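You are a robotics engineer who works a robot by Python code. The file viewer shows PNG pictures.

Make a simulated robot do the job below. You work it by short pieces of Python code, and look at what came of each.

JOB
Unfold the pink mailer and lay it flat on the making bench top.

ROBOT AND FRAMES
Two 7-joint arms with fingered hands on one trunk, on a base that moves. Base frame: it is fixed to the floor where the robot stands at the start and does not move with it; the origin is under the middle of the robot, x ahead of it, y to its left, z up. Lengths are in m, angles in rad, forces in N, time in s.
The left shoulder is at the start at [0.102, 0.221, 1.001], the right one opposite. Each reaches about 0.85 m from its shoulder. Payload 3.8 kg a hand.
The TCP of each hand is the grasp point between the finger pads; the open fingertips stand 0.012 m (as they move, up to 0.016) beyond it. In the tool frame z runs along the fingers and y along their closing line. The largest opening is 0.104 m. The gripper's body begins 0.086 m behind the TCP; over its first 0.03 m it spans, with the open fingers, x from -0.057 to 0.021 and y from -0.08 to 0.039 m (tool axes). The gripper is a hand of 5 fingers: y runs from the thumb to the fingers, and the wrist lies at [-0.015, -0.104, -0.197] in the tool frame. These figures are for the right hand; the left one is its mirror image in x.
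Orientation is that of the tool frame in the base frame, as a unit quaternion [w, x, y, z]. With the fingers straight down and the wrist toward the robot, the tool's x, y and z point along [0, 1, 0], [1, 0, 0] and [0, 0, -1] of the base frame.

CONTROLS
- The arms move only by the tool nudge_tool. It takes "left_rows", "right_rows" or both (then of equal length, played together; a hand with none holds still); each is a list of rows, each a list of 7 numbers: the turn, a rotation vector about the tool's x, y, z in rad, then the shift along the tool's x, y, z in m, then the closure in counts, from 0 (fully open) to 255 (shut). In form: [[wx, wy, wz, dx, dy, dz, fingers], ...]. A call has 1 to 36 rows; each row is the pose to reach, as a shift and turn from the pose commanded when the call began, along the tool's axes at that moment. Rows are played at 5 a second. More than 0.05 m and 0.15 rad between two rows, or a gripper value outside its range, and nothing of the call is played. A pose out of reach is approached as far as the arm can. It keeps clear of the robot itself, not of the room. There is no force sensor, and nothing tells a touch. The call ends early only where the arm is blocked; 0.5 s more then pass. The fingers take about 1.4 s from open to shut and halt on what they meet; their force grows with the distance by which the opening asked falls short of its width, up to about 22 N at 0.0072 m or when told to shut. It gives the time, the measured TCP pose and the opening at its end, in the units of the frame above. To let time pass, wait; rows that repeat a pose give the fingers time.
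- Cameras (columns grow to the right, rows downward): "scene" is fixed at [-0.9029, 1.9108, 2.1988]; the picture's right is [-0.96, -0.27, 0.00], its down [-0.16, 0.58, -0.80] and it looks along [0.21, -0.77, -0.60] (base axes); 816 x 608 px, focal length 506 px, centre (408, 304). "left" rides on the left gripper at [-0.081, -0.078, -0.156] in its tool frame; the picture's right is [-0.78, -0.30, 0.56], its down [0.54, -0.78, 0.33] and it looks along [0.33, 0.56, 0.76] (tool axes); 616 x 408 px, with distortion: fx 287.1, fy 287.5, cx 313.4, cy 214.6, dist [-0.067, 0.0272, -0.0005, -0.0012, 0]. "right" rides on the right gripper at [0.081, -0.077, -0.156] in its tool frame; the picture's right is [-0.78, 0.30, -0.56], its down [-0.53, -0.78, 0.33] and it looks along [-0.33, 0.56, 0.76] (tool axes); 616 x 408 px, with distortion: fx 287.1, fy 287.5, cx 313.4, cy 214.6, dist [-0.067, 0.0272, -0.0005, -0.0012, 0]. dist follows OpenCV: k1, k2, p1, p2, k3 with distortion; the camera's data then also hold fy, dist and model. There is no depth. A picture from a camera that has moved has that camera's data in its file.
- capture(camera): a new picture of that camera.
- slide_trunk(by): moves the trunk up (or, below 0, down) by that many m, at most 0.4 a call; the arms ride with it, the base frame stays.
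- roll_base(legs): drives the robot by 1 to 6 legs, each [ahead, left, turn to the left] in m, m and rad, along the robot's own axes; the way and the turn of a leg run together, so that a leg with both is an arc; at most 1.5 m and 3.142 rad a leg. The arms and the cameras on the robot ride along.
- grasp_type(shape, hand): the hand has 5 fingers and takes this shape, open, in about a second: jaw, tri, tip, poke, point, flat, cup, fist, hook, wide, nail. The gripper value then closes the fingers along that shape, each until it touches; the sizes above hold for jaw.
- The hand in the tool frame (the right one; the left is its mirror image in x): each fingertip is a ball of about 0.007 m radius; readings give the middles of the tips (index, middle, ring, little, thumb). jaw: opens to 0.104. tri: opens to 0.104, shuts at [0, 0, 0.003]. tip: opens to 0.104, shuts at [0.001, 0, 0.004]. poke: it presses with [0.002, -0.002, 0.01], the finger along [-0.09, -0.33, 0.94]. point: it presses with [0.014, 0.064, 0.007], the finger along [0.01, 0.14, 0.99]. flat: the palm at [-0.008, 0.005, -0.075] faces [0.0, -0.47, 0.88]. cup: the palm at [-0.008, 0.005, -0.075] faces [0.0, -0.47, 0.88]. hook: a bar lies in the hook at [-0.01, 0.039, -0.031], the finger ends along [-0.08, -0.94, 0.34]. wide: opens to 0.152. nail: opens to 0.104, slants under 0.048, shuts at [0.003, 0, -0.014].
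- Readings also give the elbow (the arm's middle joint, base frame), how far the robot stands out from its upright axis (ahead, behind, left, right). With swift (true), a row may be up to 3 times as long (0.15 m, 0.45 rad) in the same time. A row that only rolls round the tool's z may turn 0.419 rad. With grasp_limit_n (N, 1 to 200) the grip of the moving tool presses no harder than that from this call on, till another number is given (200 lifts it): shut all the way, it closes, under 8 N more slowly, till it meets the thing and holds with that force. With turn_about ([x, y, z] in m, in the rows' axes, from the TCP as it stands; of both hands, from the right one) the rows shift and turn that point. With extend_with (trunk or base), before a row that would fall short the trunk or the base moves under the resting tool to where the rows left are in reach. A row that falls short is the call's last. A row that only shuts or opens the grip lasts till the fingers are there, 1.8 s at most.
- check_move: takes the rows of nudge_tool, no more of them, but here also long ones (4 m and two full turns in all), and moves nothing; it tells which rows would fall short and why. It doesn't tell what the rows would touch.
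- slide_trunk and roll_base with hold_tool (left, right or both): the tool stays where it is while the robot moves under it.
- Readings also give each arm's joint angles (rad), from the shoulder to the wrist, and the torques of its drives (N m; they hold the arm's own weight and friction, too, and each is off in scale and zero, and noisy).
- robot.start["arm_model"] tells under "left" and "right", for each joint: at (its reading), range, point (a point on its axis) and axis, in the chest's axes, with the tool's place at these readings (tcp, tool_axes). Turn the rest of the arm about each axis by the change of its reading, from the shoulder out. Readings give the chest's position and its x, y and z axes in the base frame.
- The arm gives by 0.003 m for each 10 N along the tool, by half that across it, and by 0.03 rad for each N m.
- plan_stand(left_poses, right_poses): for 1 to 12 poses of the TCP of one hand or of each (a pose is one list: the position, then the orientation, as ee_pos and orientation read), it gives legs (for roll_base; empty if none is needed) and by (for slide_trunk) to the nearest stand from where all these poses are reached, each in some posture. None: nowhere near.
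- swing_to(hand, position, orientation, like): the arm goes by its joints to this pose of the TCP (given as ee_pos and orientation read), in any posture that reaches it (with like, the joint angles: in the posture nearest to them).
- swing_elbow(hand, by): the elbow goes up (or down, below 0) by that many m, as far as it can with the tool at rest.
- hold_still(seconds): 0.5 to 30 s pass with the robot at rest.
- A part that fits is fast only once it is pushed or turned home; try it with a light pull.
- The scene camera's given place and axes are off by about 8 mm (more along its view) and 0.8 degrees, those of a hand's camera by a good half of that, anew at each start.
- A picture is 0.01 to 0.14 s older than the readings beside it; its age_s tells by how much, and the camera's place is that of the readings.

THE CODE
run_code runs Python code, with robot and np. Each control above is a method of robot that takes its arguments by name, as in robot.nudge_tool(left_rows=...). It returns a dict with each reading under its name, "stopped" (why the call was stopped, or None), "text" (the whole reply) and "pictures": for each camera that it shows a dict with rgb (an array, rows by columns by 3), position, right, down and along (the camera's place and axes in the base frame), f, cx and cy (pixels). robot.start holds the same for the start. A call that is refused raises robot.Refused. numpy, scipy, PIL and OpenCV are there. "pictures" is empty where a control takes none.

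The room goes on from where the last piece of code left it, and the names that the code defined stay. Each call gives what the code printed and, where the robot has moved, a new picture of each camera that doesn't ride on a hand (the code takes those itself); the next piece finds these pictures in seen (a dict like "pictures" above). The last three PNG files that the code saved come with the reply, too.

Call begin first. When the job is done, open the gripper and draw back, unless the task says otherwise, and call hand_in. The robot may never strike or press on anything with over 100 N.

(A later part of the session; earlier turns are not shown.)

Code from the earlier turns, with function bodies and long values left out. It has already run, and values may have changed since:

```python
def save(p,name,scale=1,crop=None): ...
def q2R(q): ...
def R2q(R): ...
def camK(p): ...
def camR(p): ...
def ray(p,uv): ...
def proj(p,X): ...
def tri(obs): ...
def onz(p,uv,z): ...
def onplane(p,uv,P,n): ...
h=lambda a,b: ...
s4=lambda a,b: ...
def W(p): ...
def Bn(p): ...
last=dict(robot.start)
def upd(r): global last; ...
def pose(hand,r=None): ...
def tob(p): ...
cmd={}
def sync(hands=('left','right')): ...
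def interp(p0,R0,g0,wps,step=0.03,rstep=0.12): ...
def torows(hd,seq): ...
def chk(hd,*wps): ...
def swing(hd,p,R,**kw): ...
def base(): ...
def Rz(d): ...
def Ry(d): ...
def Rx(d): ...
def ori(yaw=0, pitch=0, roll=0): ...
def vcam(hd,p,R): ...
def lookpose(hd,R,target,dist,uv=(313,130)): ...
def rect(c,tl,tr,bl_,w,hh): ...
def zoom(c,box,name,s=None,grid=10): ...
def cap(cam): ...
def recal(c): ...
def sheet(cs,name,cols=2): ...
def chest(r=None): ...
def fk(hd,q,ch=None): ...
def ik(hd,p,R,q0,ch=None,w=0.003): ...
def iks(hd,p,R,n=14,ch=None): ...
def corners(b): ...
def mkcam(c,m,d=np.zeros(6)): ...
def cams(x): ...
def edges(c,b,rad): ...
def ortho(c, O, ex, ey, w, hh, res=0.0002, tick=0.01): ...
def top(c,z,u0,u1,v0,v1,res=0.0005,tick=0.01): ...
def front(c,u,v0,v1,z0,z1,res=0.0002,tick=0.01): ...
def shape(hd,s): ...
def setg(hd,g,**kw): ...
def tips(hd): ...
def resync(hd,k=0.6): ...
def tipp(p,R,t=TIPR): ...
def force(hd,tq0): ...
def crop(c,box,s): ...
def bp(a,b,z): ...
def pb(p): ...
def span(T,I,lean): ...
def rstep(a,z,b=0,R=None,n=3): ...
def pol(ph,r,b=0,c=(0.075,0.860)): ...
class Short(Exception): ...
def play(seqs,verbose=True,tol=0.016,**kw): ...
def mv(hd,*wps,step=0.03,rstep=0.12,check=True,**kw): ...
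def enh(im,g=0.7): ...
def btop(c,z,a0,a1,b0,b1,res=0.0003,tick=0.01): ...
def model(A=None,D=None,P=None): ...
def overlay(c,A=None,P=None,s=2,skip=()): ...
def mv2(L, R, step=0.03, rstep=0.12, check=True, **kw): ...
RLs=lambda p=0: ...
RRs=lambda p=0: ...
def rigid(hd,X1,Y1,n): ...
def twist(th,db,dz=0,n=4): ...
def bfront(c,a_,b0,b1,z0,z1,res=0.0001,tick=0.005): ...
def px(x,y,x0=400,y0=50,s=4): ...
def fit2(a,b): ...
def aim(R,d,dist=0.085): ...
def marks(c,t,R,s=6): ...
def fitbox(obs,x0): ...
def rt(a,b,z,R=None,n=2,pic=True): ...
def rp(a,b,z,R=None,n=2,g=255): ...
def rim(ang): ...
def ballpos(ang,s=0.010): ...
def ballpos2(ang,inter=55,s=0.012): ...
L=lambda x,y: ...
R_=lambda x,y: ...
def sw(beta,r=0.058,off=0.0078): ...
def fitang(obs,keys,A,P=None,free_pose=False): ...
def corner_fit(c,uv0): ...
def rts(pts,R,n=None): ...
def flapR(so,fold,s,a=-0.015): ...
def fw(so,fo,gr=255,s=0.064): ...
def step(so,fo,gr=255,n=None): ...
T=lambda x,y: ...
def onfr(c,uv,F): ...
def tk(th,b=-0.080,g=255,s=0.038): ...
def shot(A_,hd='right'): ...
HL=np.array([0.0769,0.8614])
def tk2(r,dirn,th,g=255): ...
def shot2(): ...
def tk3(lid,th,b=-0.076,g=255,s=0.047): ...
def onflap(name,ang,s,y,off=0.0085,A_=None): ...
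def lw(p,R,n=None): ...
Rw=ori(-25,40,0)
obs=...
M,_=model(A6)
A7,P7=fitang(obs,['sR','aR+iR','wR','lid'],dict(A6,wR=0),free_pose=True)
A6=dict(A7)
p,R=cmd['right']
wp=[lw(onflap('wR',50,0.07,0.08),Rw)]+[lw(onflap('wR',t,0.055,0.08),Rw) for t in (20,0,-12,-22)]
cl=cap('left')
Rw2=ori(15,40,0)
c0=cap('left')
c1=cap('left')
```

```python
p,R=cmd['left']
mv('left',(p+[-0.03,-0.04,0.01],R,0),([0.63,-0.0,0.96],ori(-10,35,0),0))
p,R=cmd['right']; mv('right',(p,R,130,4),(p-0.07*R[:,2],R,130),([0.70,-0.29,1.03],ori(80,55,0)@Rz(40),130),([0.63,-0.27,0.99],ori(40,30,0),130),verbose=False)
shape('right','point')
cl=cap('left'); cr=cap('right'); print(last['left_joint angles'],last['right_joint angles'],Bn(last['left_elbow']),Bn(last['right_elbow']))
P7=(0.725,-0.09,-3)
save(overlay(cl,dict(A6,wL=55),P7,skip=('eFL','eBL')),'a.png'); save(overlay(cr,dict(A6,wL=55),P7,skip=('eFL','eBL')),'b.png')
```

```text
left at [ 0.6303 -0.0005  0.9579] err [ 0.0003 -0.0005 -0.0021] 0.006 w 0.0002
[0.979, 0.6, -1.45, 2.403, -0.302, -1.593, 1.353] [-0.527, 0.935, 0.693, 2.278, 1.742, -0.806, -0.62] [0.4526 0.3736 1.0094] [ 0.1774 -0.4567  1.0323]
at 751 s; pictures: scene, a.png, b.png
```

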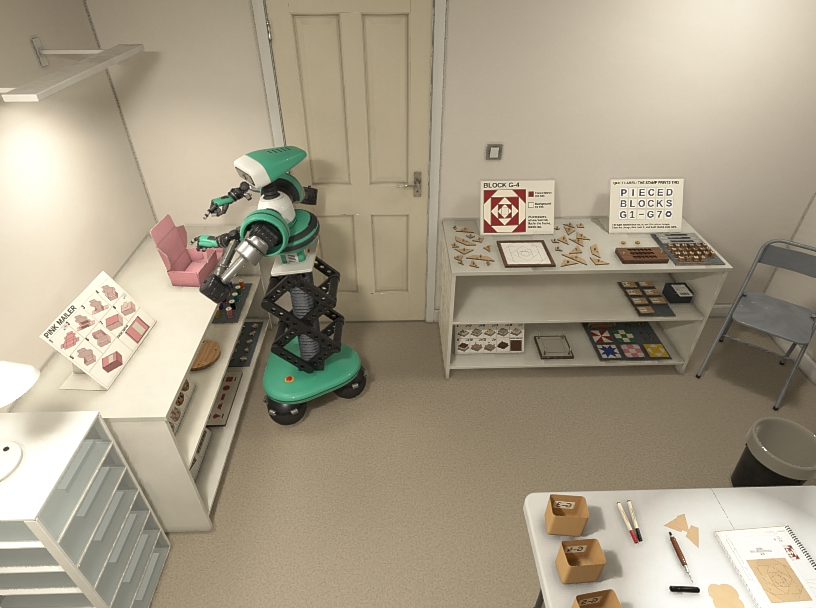

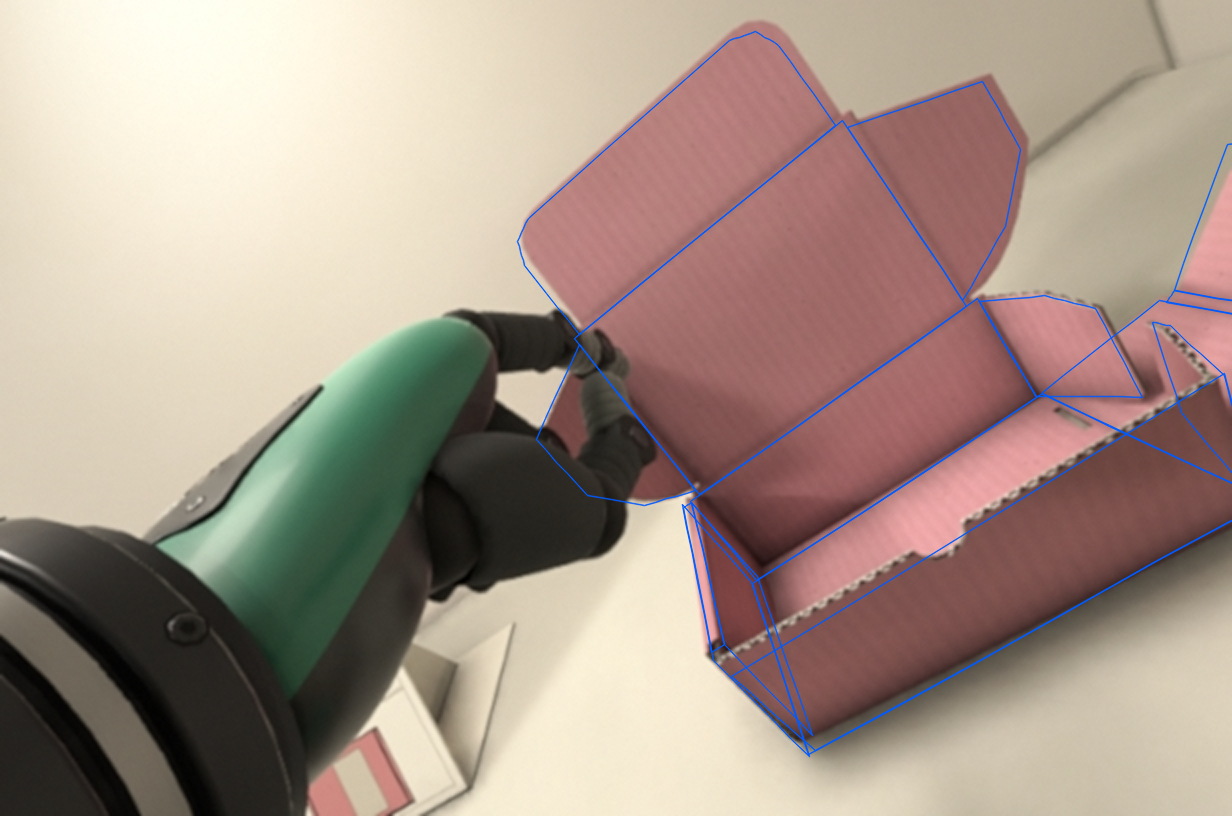

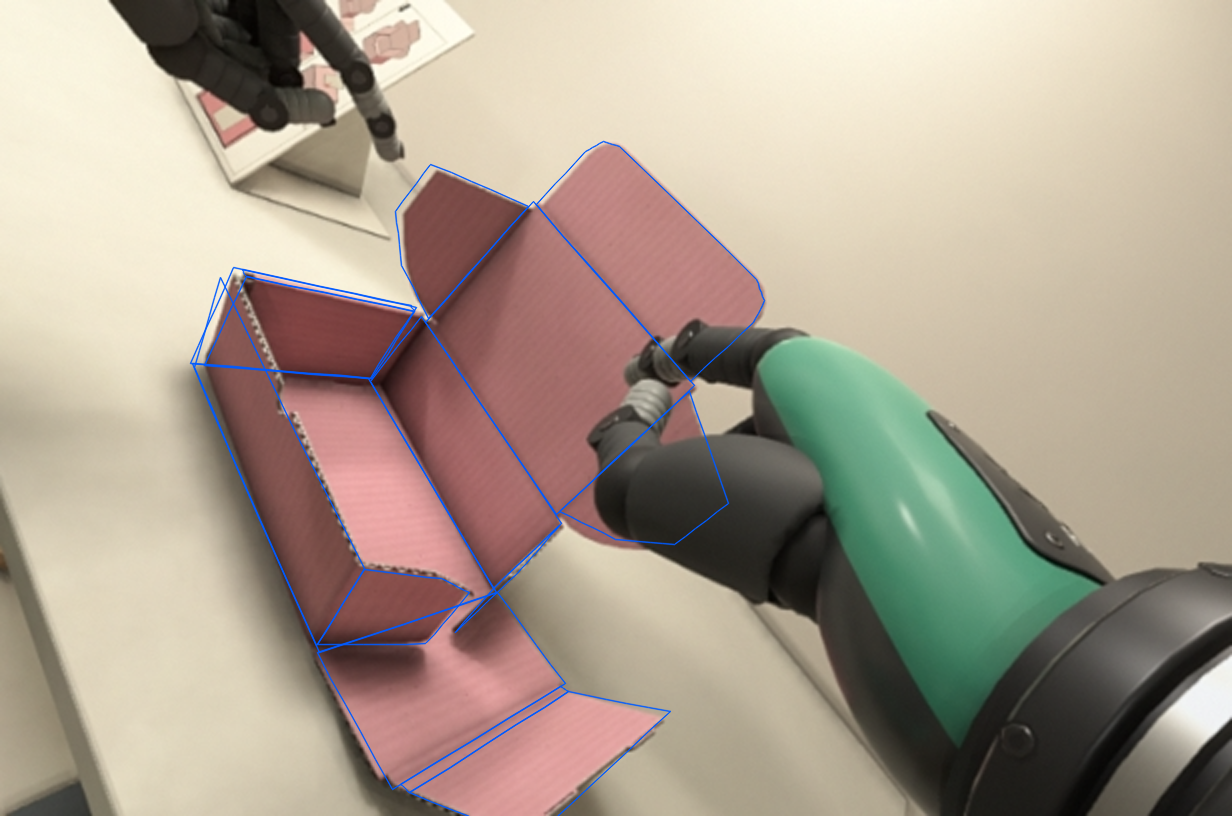

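```python
obs=[(cl,h(1037,395),'Bk',0),(cl,h(762,566),'Bk',3),(cl,h(720,661),'F',1),(cl,h(1213,378),'F',2),(cl,h(850,113),'lid',1),(cl,h(990,74),'wR',3),
     (cr,h(364,567),'F',2),(cr,h(240,276),'F',1),(cr,h(318,646),'F',3),(cr,h(534,205),'lid',2),(cr,h(436,171),'wL',3),(cr,h(670,713),'iR',2),(cr,h(386,786),'sR',1)]
A6,P7=fitang(obs,['sR','aR+iR','wR','wL','lid'],dict(A6,wL=55),P=P7,free_pose=True)
BX=np.array([P7[0],P7[1],0.]); BY=P7[2]
def tkL(lid,th,b=0.076,g=255,s=0.056):
    c=HL+0.133*np.array([np.cos(np.radians(lid)),np.sin(np.radians(lid))]); t=np.radians(th)
    return (bp(c[0]+s*np.cos(t),b,c[1]+s*np.sin(t)),ori(-90+BY,90,0)@Rz(th-180),g)
LID=84+A6['lid']; print(LID)
mv('left',([0.64,0.06,1.0],ori(-45,40,0),0))
shape('left','jaw'); setg('left',140)
mv('left',([0.72,0.09,1.04],ori(-80,60,0)@Rz(-45),140),tkL(LID,LID,0.15,140))
print(last['left_joint angles'],Bn(last['left_elbow']))
cl=cap('left'); save(overlay(cl,A6,None,skip=('eFL','eBL')),'a.png')
```

```text
{'sR': np.float64(6.8), 'aR+iR': np.float64(23.6), 'wR': np.float64(-4.9), 'wL': np.float64(54.3), 'lid': np.float64(-0.3)} [ 0.7308 -0.0913 -5.3721] [ 1.5 -1.3 -2.4  1.1  1.4 -0.7 -0.1 -1.4  0.5 -1.   0.   0.   0.2 -1.8 -1.7  1.1 -0.7 -2.5  2.  -0.5 -0.5 -0.3 -0.1  0.   0.1 -0. ]
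83.74595305675118
Traceback (most recent call last):
  File "code148", line 10, in <module>
    mv('left',([0.64,0.06,1.0],ori(-45,40,0),0))
    ~~^^^^^^^^^^^^^^^^^^^^^^^^^^^^^^^^^^^^^^^^^^
  File "code59", line 11, in mv
    if 'every row' not in t: raise Short('CHECK: '+t)
                             ^^^^^^^^^^^^^^^^^^^^^^^^
Short: CHECK: left hand would fall short: row 3, 4 (row 3: joint 4 at its end (1 is at the shoulder); short by 0.005 m and 0.035 rad; another posture of the arm reaches the last pose; with extend_with the robot looks for a place from which the rows are in reach)
left fingertips at the last pose, as now bent (base frame): [[0.627, 0.216, 1.039], [0.558, 0.278, 1.039], [0.561, 0.295, 1.042], [0.563, 0.307, 1.044], [0.589, 0.232, 1.04]]
at 751 s; pictures: scene
```

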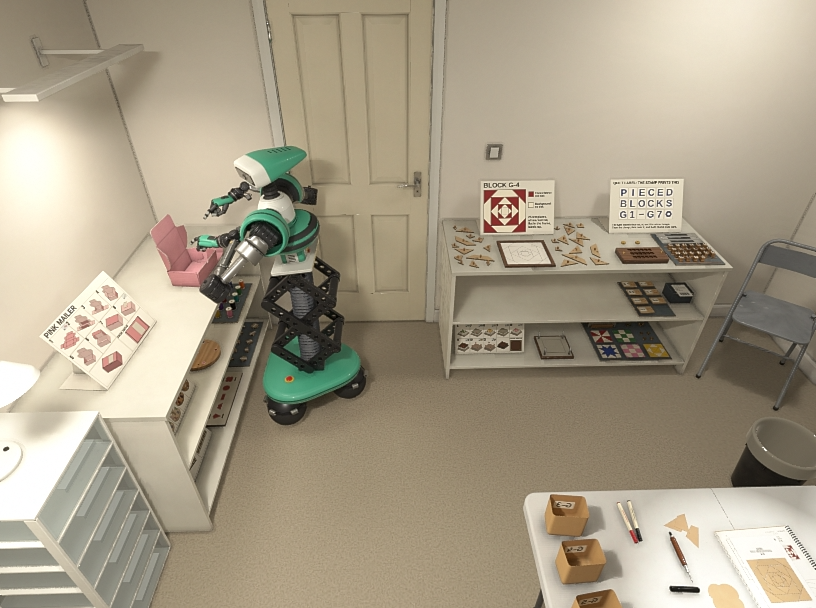

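```python
chk('left',([0.67,0.04,0.98],ori(-30,30,0)),([0.70,0.09,1.0],ori(-60,30,0)));
chk('left',([0.67,0.04,0.98],ori(-30,30,0)),([0.70,0.09,1.0],ori(-60,30,0)),([0.74,0.09,1.04],ori(-80,60,0)@Rz(-45)),tkL(LID,LID,0.15,140),tkL(LID,LID));
```

```text
every row is in reach
left fingertips at the last pose, as now bent (base frame): [[0.67, 0.251, 1.031], [0.62, 0.327, 1.046], [0.627, 0.342, 1.05], [0.633, 0.353, 1.053], [0.637, 0.275, 1.039]]
every row is in reach
left fingertips at the last pose, as now bent (base frame): [[0.865, 0.242, 1.057], [0.783, 0.283, 1.041], [0.778, 0.288, 1.026], [0.775, 0.291, 1.014], [0.829, 0.262, 1.064]]
at 751 s; pictures: scene
```

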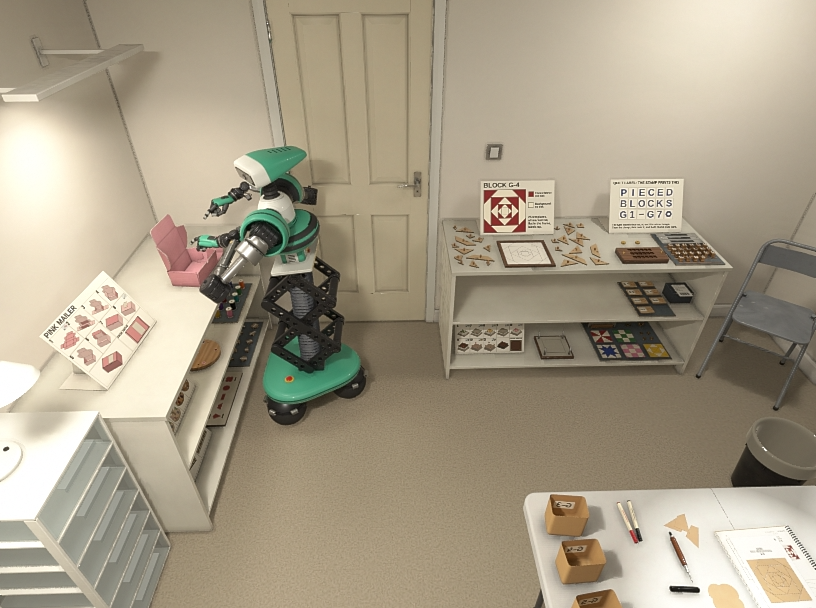

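```python
mv('left',([0.67,0.04,0.99],ori(-30,30,0),0),([0.70,0.10,1.02],ori(-60,30,0),0))
shape('left','jaw'); setg('left',140)
mv('left',([0.75,0.10,1.05],ori(-80,60,0)@Rz(-45),140),tkL(LID,LID,0.15,140))
print(last['left_joint angles'],Bn(last['left_elbow']))
cl=cap('left'); save(overlay(cl,A6,None,skip=('eFL','eBL')),'a.png')
```

```text
left at [0.6989 0.0992 1.0199] err [-0.0011 -0.0008 -0.0001] 0.005 w 0.0002
left at [0.8416 0.0478 1.0497] err [-0.0003 -0.0012  0.0004] 0.009 w 0.0475
[1.066, 0.691, -0.99, 1.379, 2.445, -0.503, 0.291] [0.4595 0.401  1.0428]
at 760 s; pictures: scene, a.png
```

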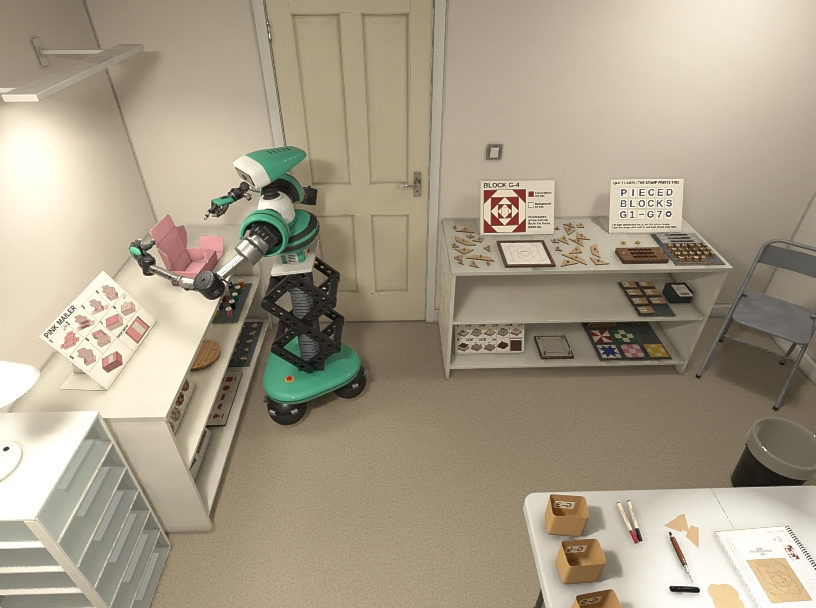

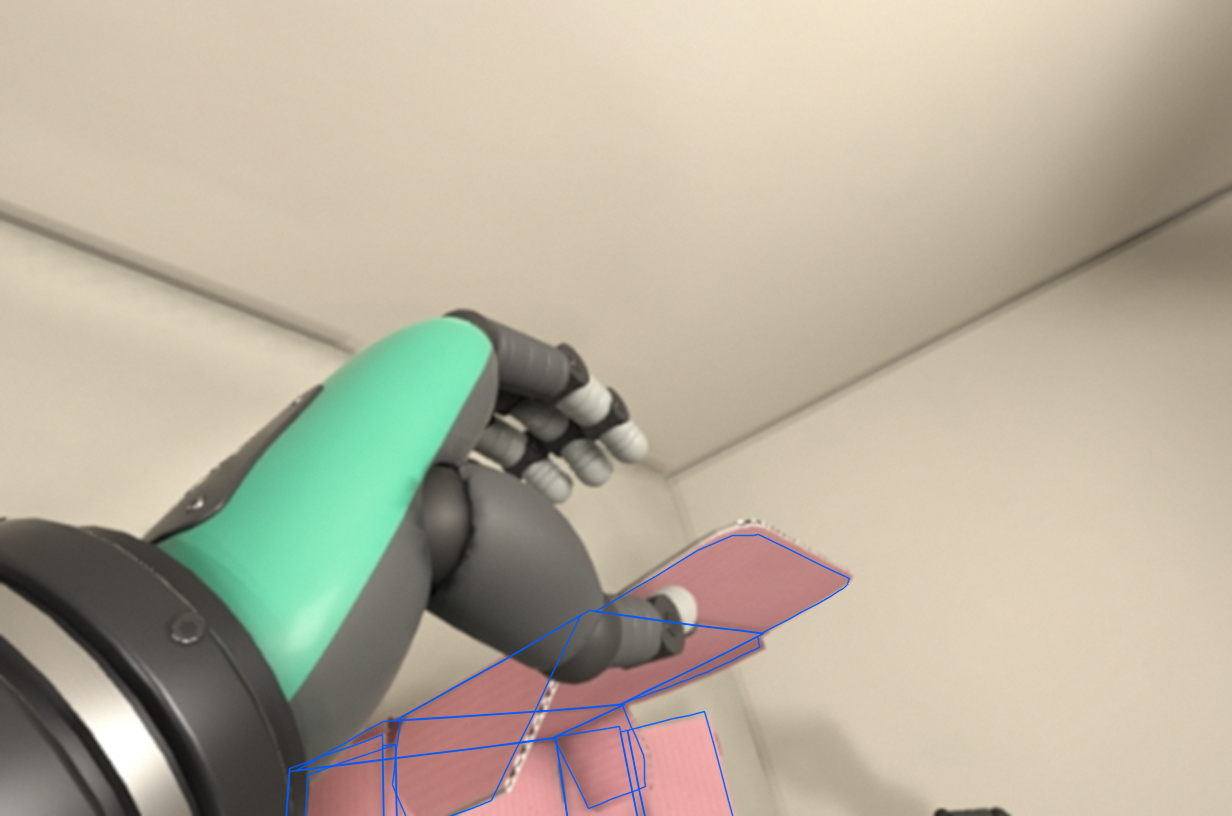

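```python
mv('left',tkL(LID,LID,0.076,140),tkL(LID,LID)+(5,),step=0.025,grasp_limit_n=200,verbose=False)
TPR=np.array([0.014,0.064,0.0])
def rw(p,R,n=None): return (np.array(p)-R@TPR,R,0)+((n,) if n else ())
Rw=ori(22,40,0)
wp=[([0.66,-0.14,0.96],Rw,0),rw(onflap('wL',95,0.085,-0.08),Rw)]+[rw(onflap('wL',t,0.055,-0.08),Rw) for t in (75,55,35,15,0,-12,-22)]
mv('right',*wp,step=0.025); c1=cap('right')
mv('right',rw(onflap('wL',10,0.055,-0.08),Rw),rw(onflap('wL',45,0.07,-0.08),Rw),([0.64,-0.17,0.96],Rw,0),step=0.025); cr=cap('right'); cl=cap('left')
save(overlay(c1,dict(A6,wL=-22),None,skip=('eFL','eBL')),'a.png'); save(overlay(cr,dict(A6,wL=0),None,skip=('eFL','eBL')),'b.png'); save(overlay(cl,dict(A6,wL=0),None,skip=('eFL','eBL')),'c.png')
```

```text
right at [0.8048 0.0219 0.8979] err [ 0.0018 -0.0013 -0.0004] 0.003 w 0.096
Traceback (most recent call last):
  File "code151", line 8, in <module>
    mv('right',rw(onflap('wL',10,0.055,-0.08),Rw),rw(onflap('wL',45,0.07,-0.08),Rw),([0.64,-0.17,0.96],Rw,0),step=0.025); cr=cap('right'); cl=cap('left')
    ~~^^^^^^^^^^^^^^^^^^^^^^^^^^^^^^^^^^^^^^^^^^^^^^^^^^^^^^^^^^^^^^^^^^^^^^^^^^^^^^^^^^^^^^^^^^^^^^^^^^^^^^^^^^^^^^^^^^
  File "code59", line 11, in mv
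    if 'every row' not in t: raise Short('CHECK: '+t)
                             ^^^^^^^^^^^^^^^^^^^^^^^^
Short: CHECK: right hand would fall short: row 13 (row 13: joint 4 at its end (1 is at the shoulder); short by 0.025 m and 0.0 rad; the last pose is in reach with the trunk moved by 0.05 m; with extend_with the robot looks for a place from which the rows are in reach)
right fingertips at the last pose, as now bent (base frame): [[0.689, 0.073, 1.001], [0.635, -0.004, 0.999], [0.641, -0.018, 1.0], [0.646, -0.029, 1.004], [0.655, 0.049, 1.0]]
at 768 s; pictures: scene
```

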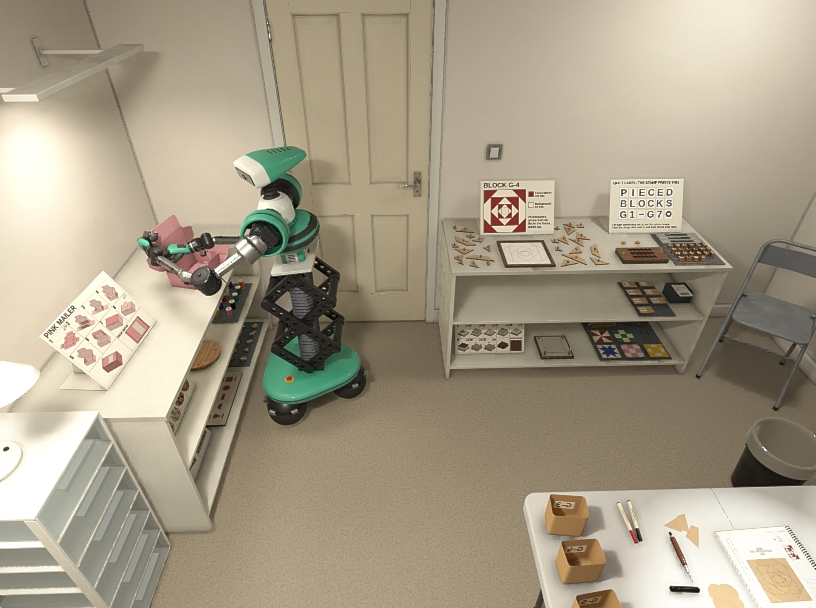

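```python
mv('right',rw(onflap('wL',10,0.055,-0.08),Rw),rw(onflap('wL',45,0.07,-0.08),Rw),([0.675,-0.14,0.95],Rw,0),step=0.025); cr=cap('right'); cl=cap('left')
save(overlay(c1,dict(A6,wL=-22),None,skip=('eFL','eBL')),'a.png'); save(overlay(cr,dict(A6,wL=0),None,skip=('eFL','eBL')),'b.png'); save(overlay(cl,dict(A6,wL=0),None,skip=('eFL','eBL')),'c.png')
```

```text
right at [ 0.6747 -0.1399  0.9471] err [-0.0003  0.0001 -0.0029] 0.006 w 0.096
at 771 s; pictures: scene, a.png, b.png, c.png
```

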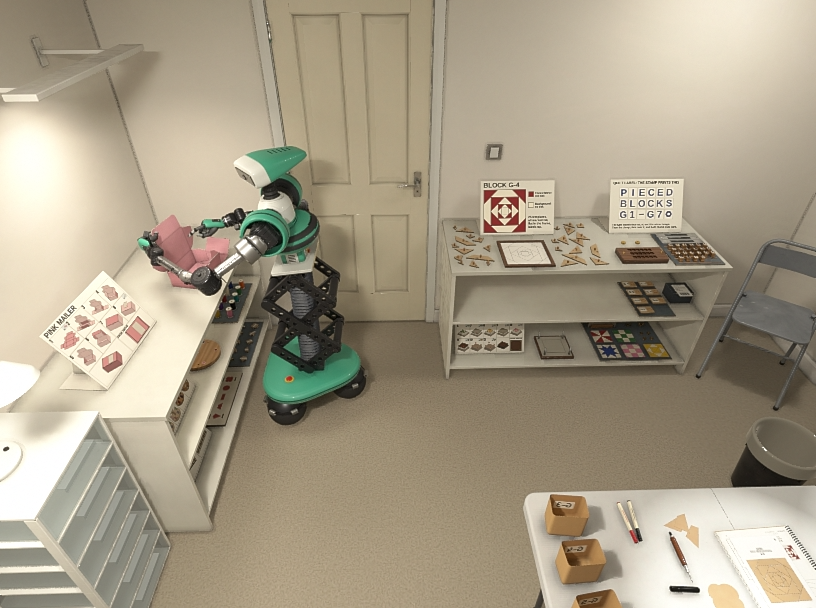

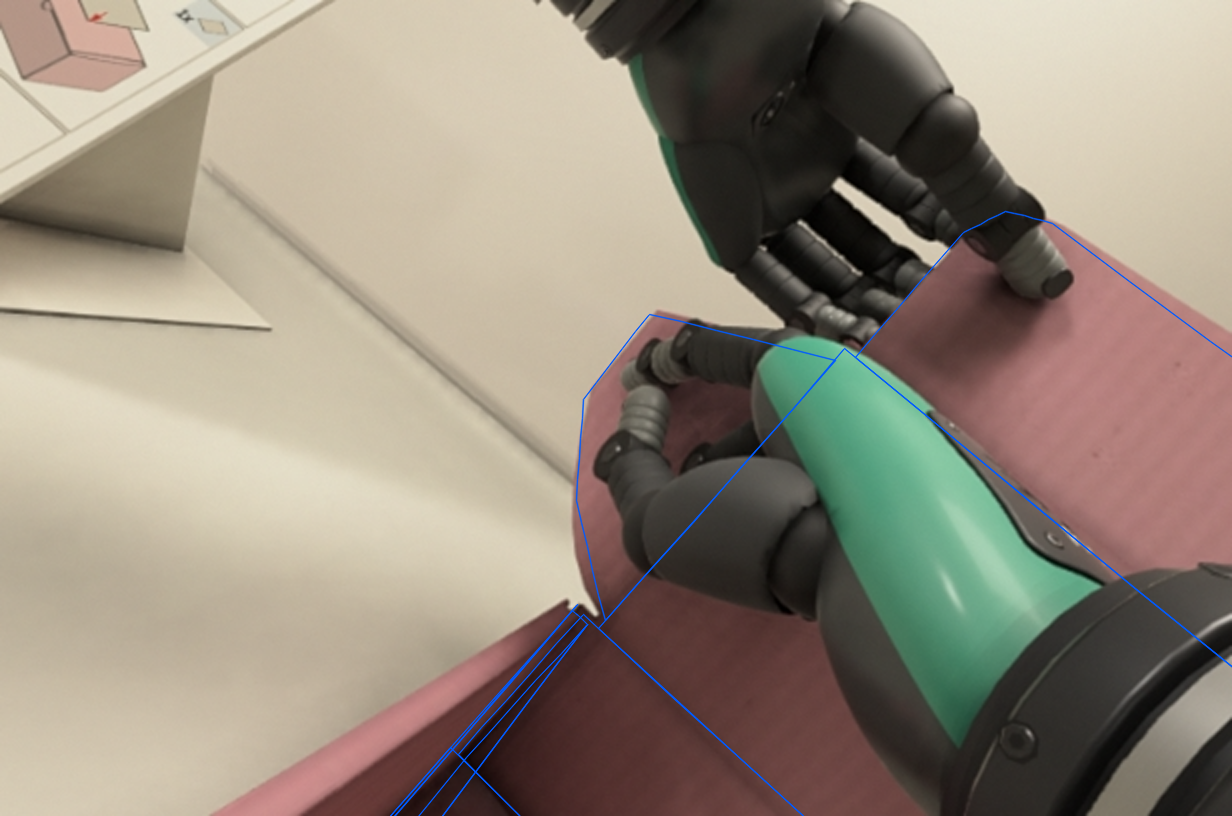

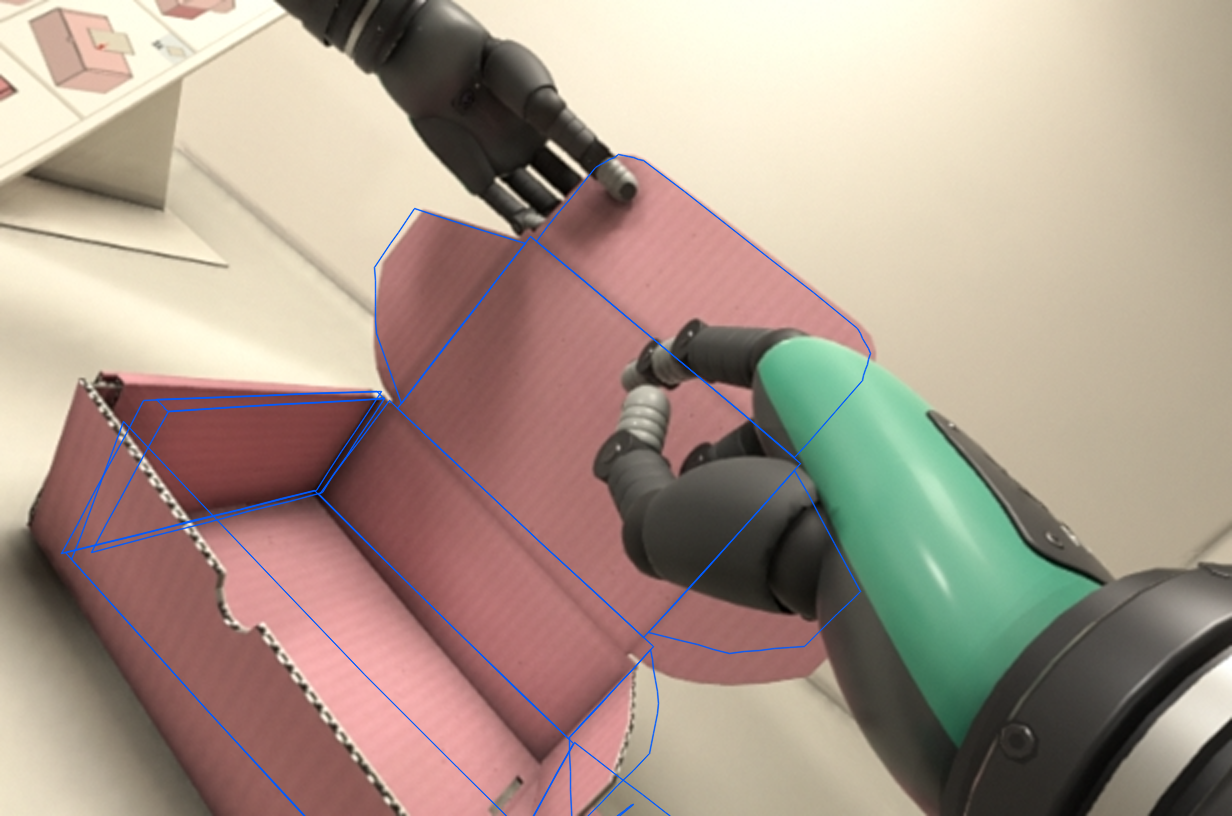

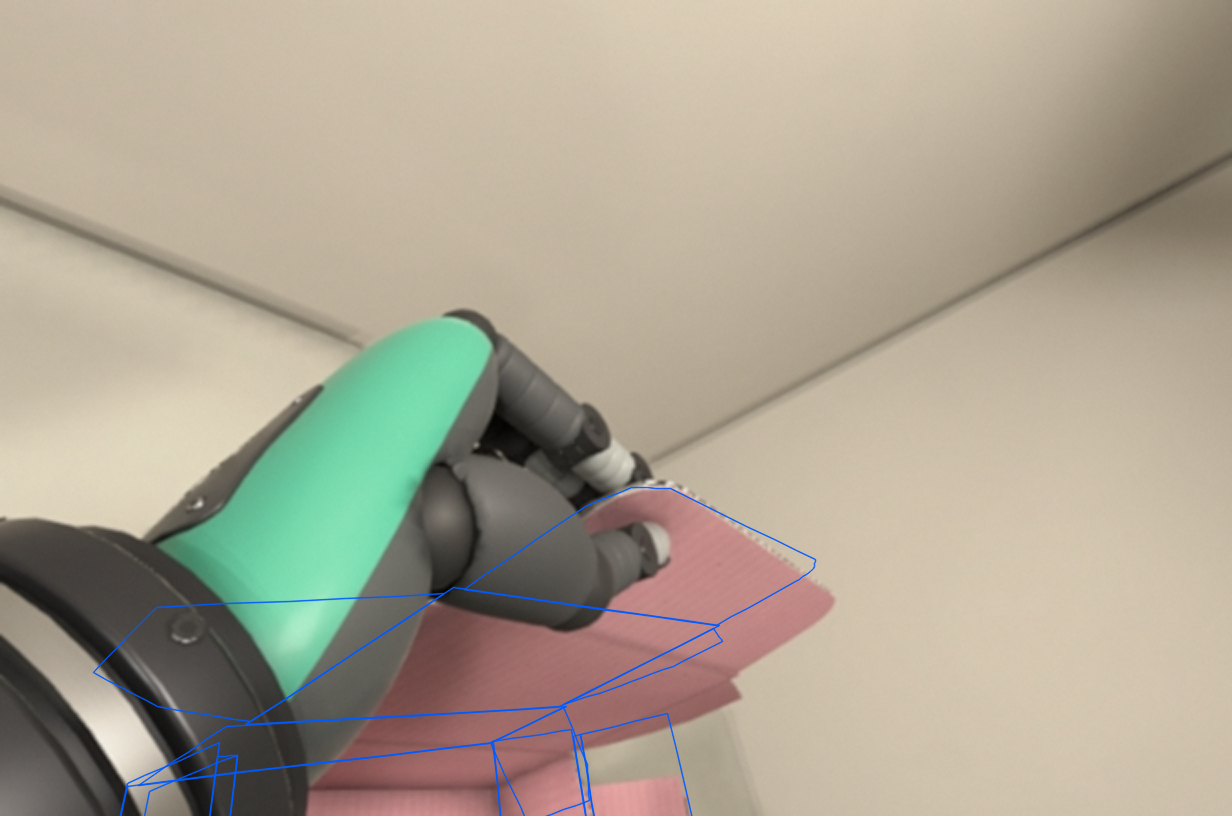

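```python
obs=[(cr,h(318,497),'Bk',3),(cr,h(541,765),'Bk',0),(cr,h(83,382),'F',1),(cr,h(34,528),'F',0),(cr,h(533,238),'lid',2),(cr,h(421,210),'wL',3),(cr,h(380,268),'wL',2),(cr,h(632,656),'Bk',1),(cr,h(398,402),'lid',3)]
A7,P7=fitang(obs,['wL','lid'],dict(A6,wL=5),free_pose=True)
save(overlay(cr,A7,P7,skip=('eFL','eBL')),'b.png'); save(overlay(c1,dict(A7,wL=-14),P7,skip=('eFL','eBL')),'a.png')
```

```text
{'wL': np.float64(2.0), 'lid': np.float64(-3.4)} [  0.7171  -0.0769 -12.4993] [-3.  -3.3  0.6 -1.3  0.9  0.4  1.6 -1.4 -0.8  0.4  0.1  0.9 -0.4 -0.6  1.8  4.4 -3.7  1.6]
at 771 s; pictures: b.png, a.png
```

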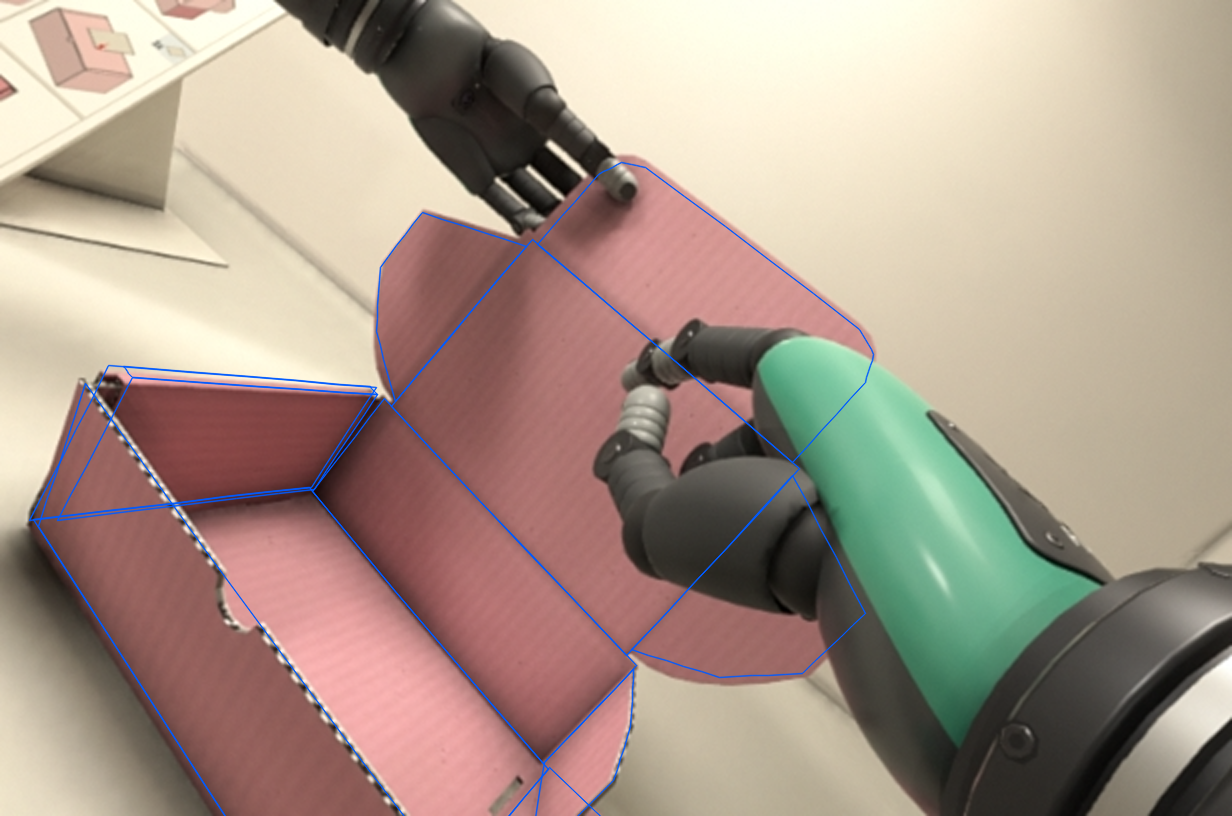

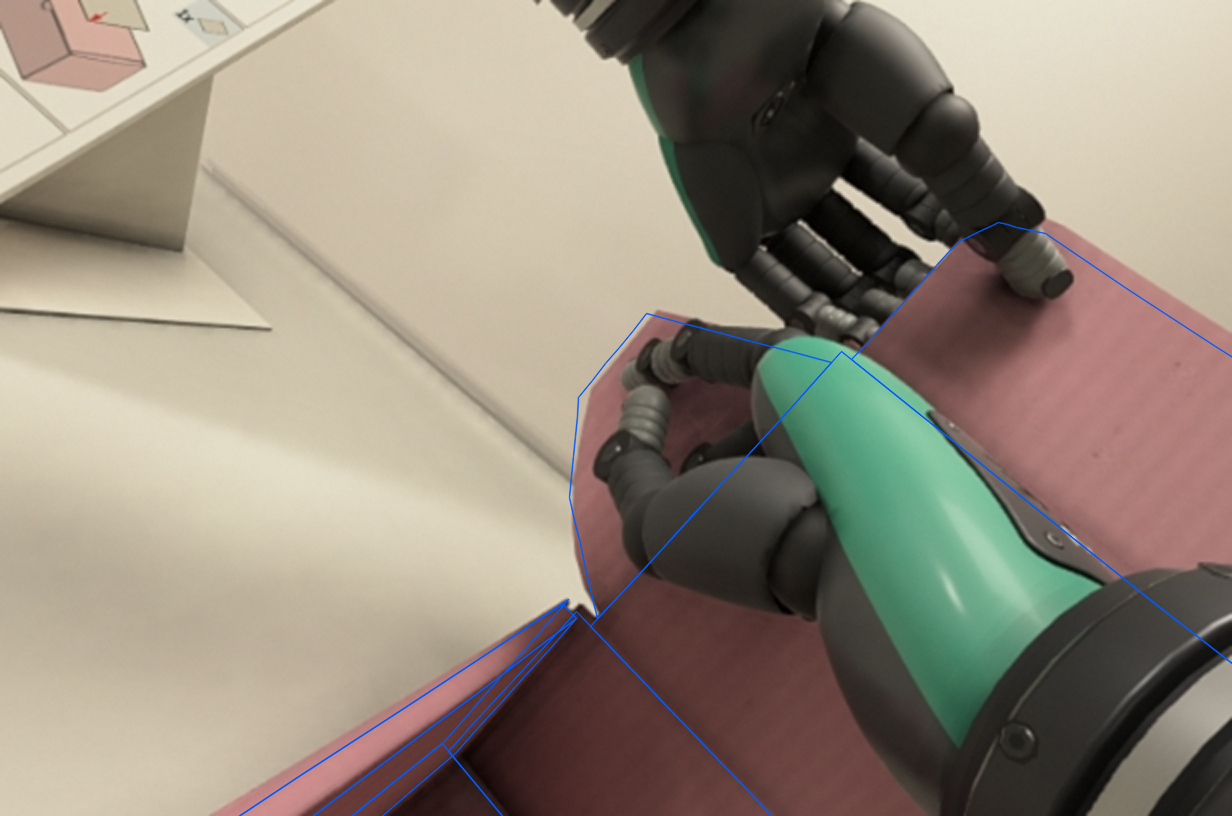

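```python
A6=dict(A7); C0=np.array([P7[0],P7[1],0.]); C1=np.array([0.722,-0.07,0.])
mv('right',([0.68,-0.25,0.97],ori(45,20,0),0),verbose=False)
p,R=cmd['left']
wp=[(C0+(C1-C0)*t+Rz(13*t)@(p-C0),Rz(13*t)@R,255,3) for t in (0.33,0.66,1.0)]
mv('left',*wp)
p,R=cmd['left']; mv('left',(p,R,130,4),(p-0.07*R[:,2],R,130),([0.73,0.10,1.04],ori(-75,55,0)@Rz(-40),130),([0.68,0.06,1.0],ori(-50,25,0),200),([0.665,-0.02,0.95],ori(-10,5,0),255),verbose=False)
cl=cap('left'); cr=cap('right'); print(last['left_joint angles'])
P7=(0.722,-0.07,0)
save(overlay(cl,A6,P7,skip=('eFL','eBL')),'a.png'); save(overlay(cr,A6,P7,skip=('eFL','eBL')),'b.png')
```

```text
left at [0.8231 0.0081 1.0486] err [-0.0021  0.0007 -0.0007] 0.004 w 0.0
[1.143, 0.414, -1.192, 2.082, 0.473, -1.672, 1.161]
at 783 s; pictures: scene, a.png, b.png
```

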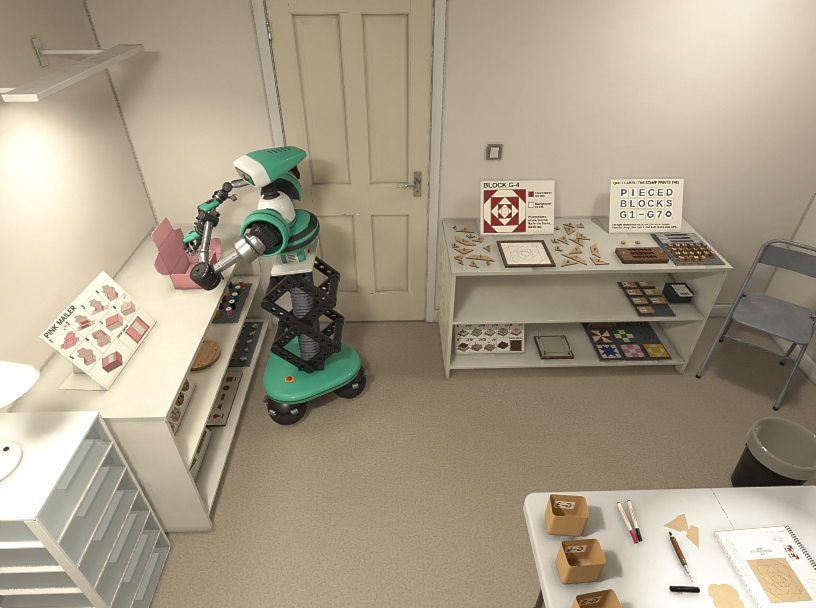

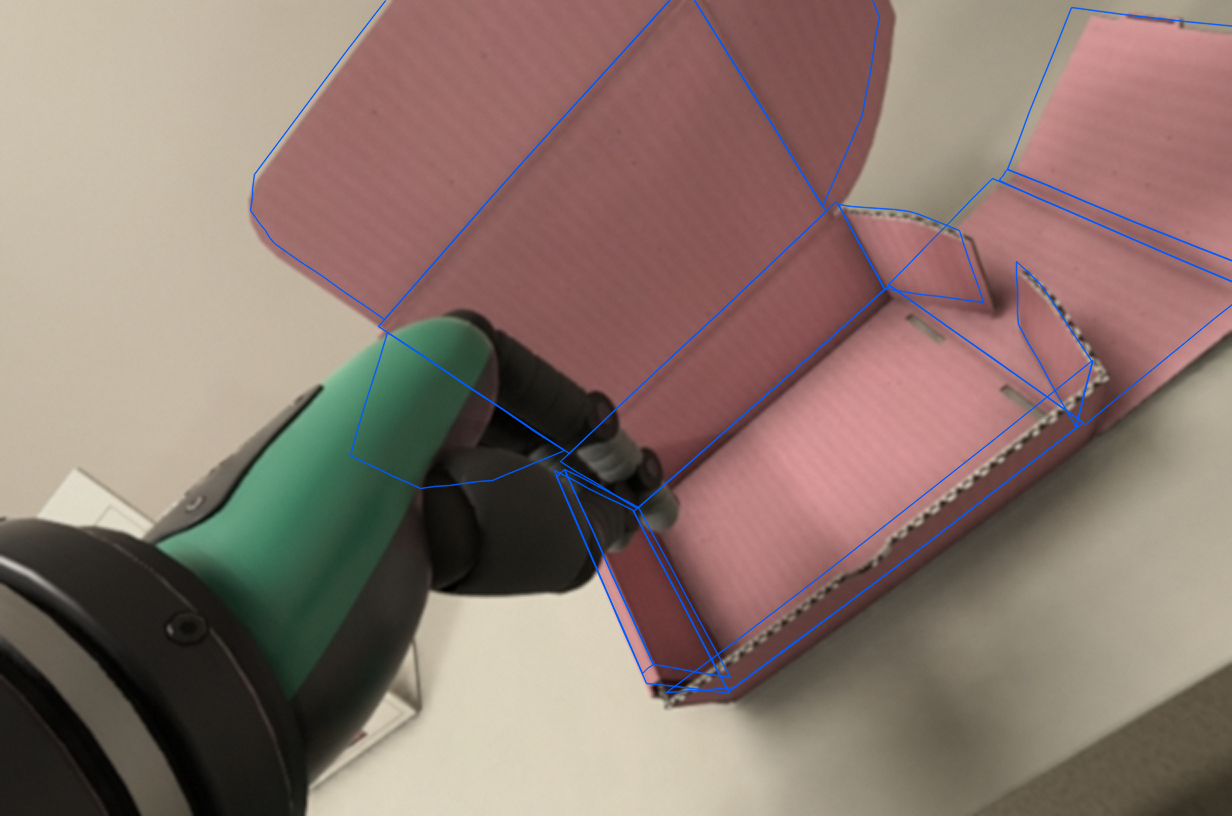

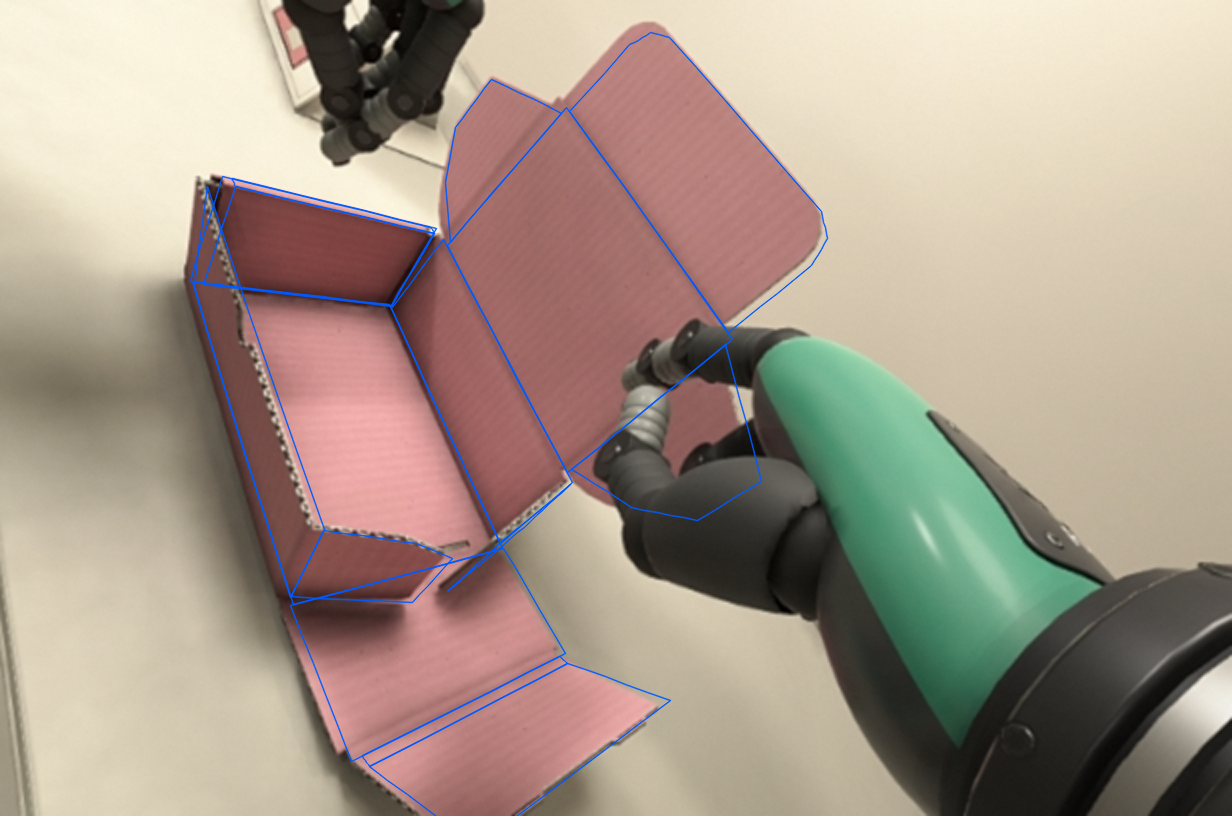

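```python
obs=[(cl,h(890,296),'Bk',0),(cl,h(1104,378),'F',2),(cl,h(668,704),'F',1),(cl,h(1090,15),'iR',2),(cl,h(973,240),'eBR',2),(cl,h(1022,268),'eFR',2),
     (cr,h(314,527),'F',2),(cr,h(200,179),'F',1),(cr,h(186,280),'F',0),(cr,h(560,101),'lid',2),(cr,h(658,704),'iR',2),(cr,h(340,752),'sR',1)]
A6,P7=fitang(obs,['sR','aR+iR','lid','eBR','eFR'],A6,P=P7,free_pose=True); BX=np.array([P7[0],P7[1],0.]); BY=P7[2]
RL=ori(BY,0,0)
mv('left',(bp(-0.03,0.025,0.90),RL,255),(bp(-0.005,0.02,0.88),RL,255),(bp(-0.005,0.02,0.80),RL,255),verbose=False); t0=np.array(last['left_joint torques'])
mv('left',(bp(-0.005,0.02,0.788),RL,255,2),verbose=False); print(force('left',t0))
Re=Rz(BY)@Ry(-30)@ori(50,0,0)
st=onflap('eBR',100,0.046,0.054)
mv('right',rw(st+[-0.035,-0.01,0.06],Re),rw(st+[-0.005,0,0.012],Re),rw(st,Re),step=0.02); c0=cap('left')
mv('right',*[rw(onflap('eBR',t,0.046,0.054),Re) for t in (75,55,35,15,0,-12,-20)],step=0.02); c1=cap('left')
mv('right',rw(onflap('eBR',10,0.046,0.054),Re),rw(onflap('eBR',50,0.046,0.056),Re),rw(bp(0.0,-0.15,0.90),Re),step=0.02); cl=cap('left'); cr=cap('right')
sheet([c0,c1],'a.png'); save(overlay(cl,dict(A6,eBR=0),None,skip=('eFL','eBL')),'b.png')
```

```text
{'sR': np.float64(7.1), 'aR+iR': np.float64(22.3), 'lid': np.float64(-2.8), 'eBR': np.float64(67.1), 'eFR': np.float64(67.9)} [ 0.7171 -0.0679 -0.529 ] [-0.9 -0.4 -2.4 -1.8 -1.6 -0.3 -2.1 -2.7 -3.7 -2.2  0.4  1.  -3.5 -1.1 -1.6  0.8 -0.6  0.6 -0.3  0.3  1.4  1.6 -2.7  4.5]
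[-1.1  1.7 11.3]
right at [ 0.719  -0.2187  0.8262] err [-0.0011 -0.0002 -0.0001] 0.002 w 0.096
right at [ 0.7707 -0.2826  0.8205] err [-0.0001 -0.0011 -0.0004] 0.001 w 0.096
right at [ 0.6884 -0.2756  0.8829] err [-0.0004  0.0001 -0.0019] 0.001 w 0.0
at 793 s; pictures: scene, a.png, b.png
```

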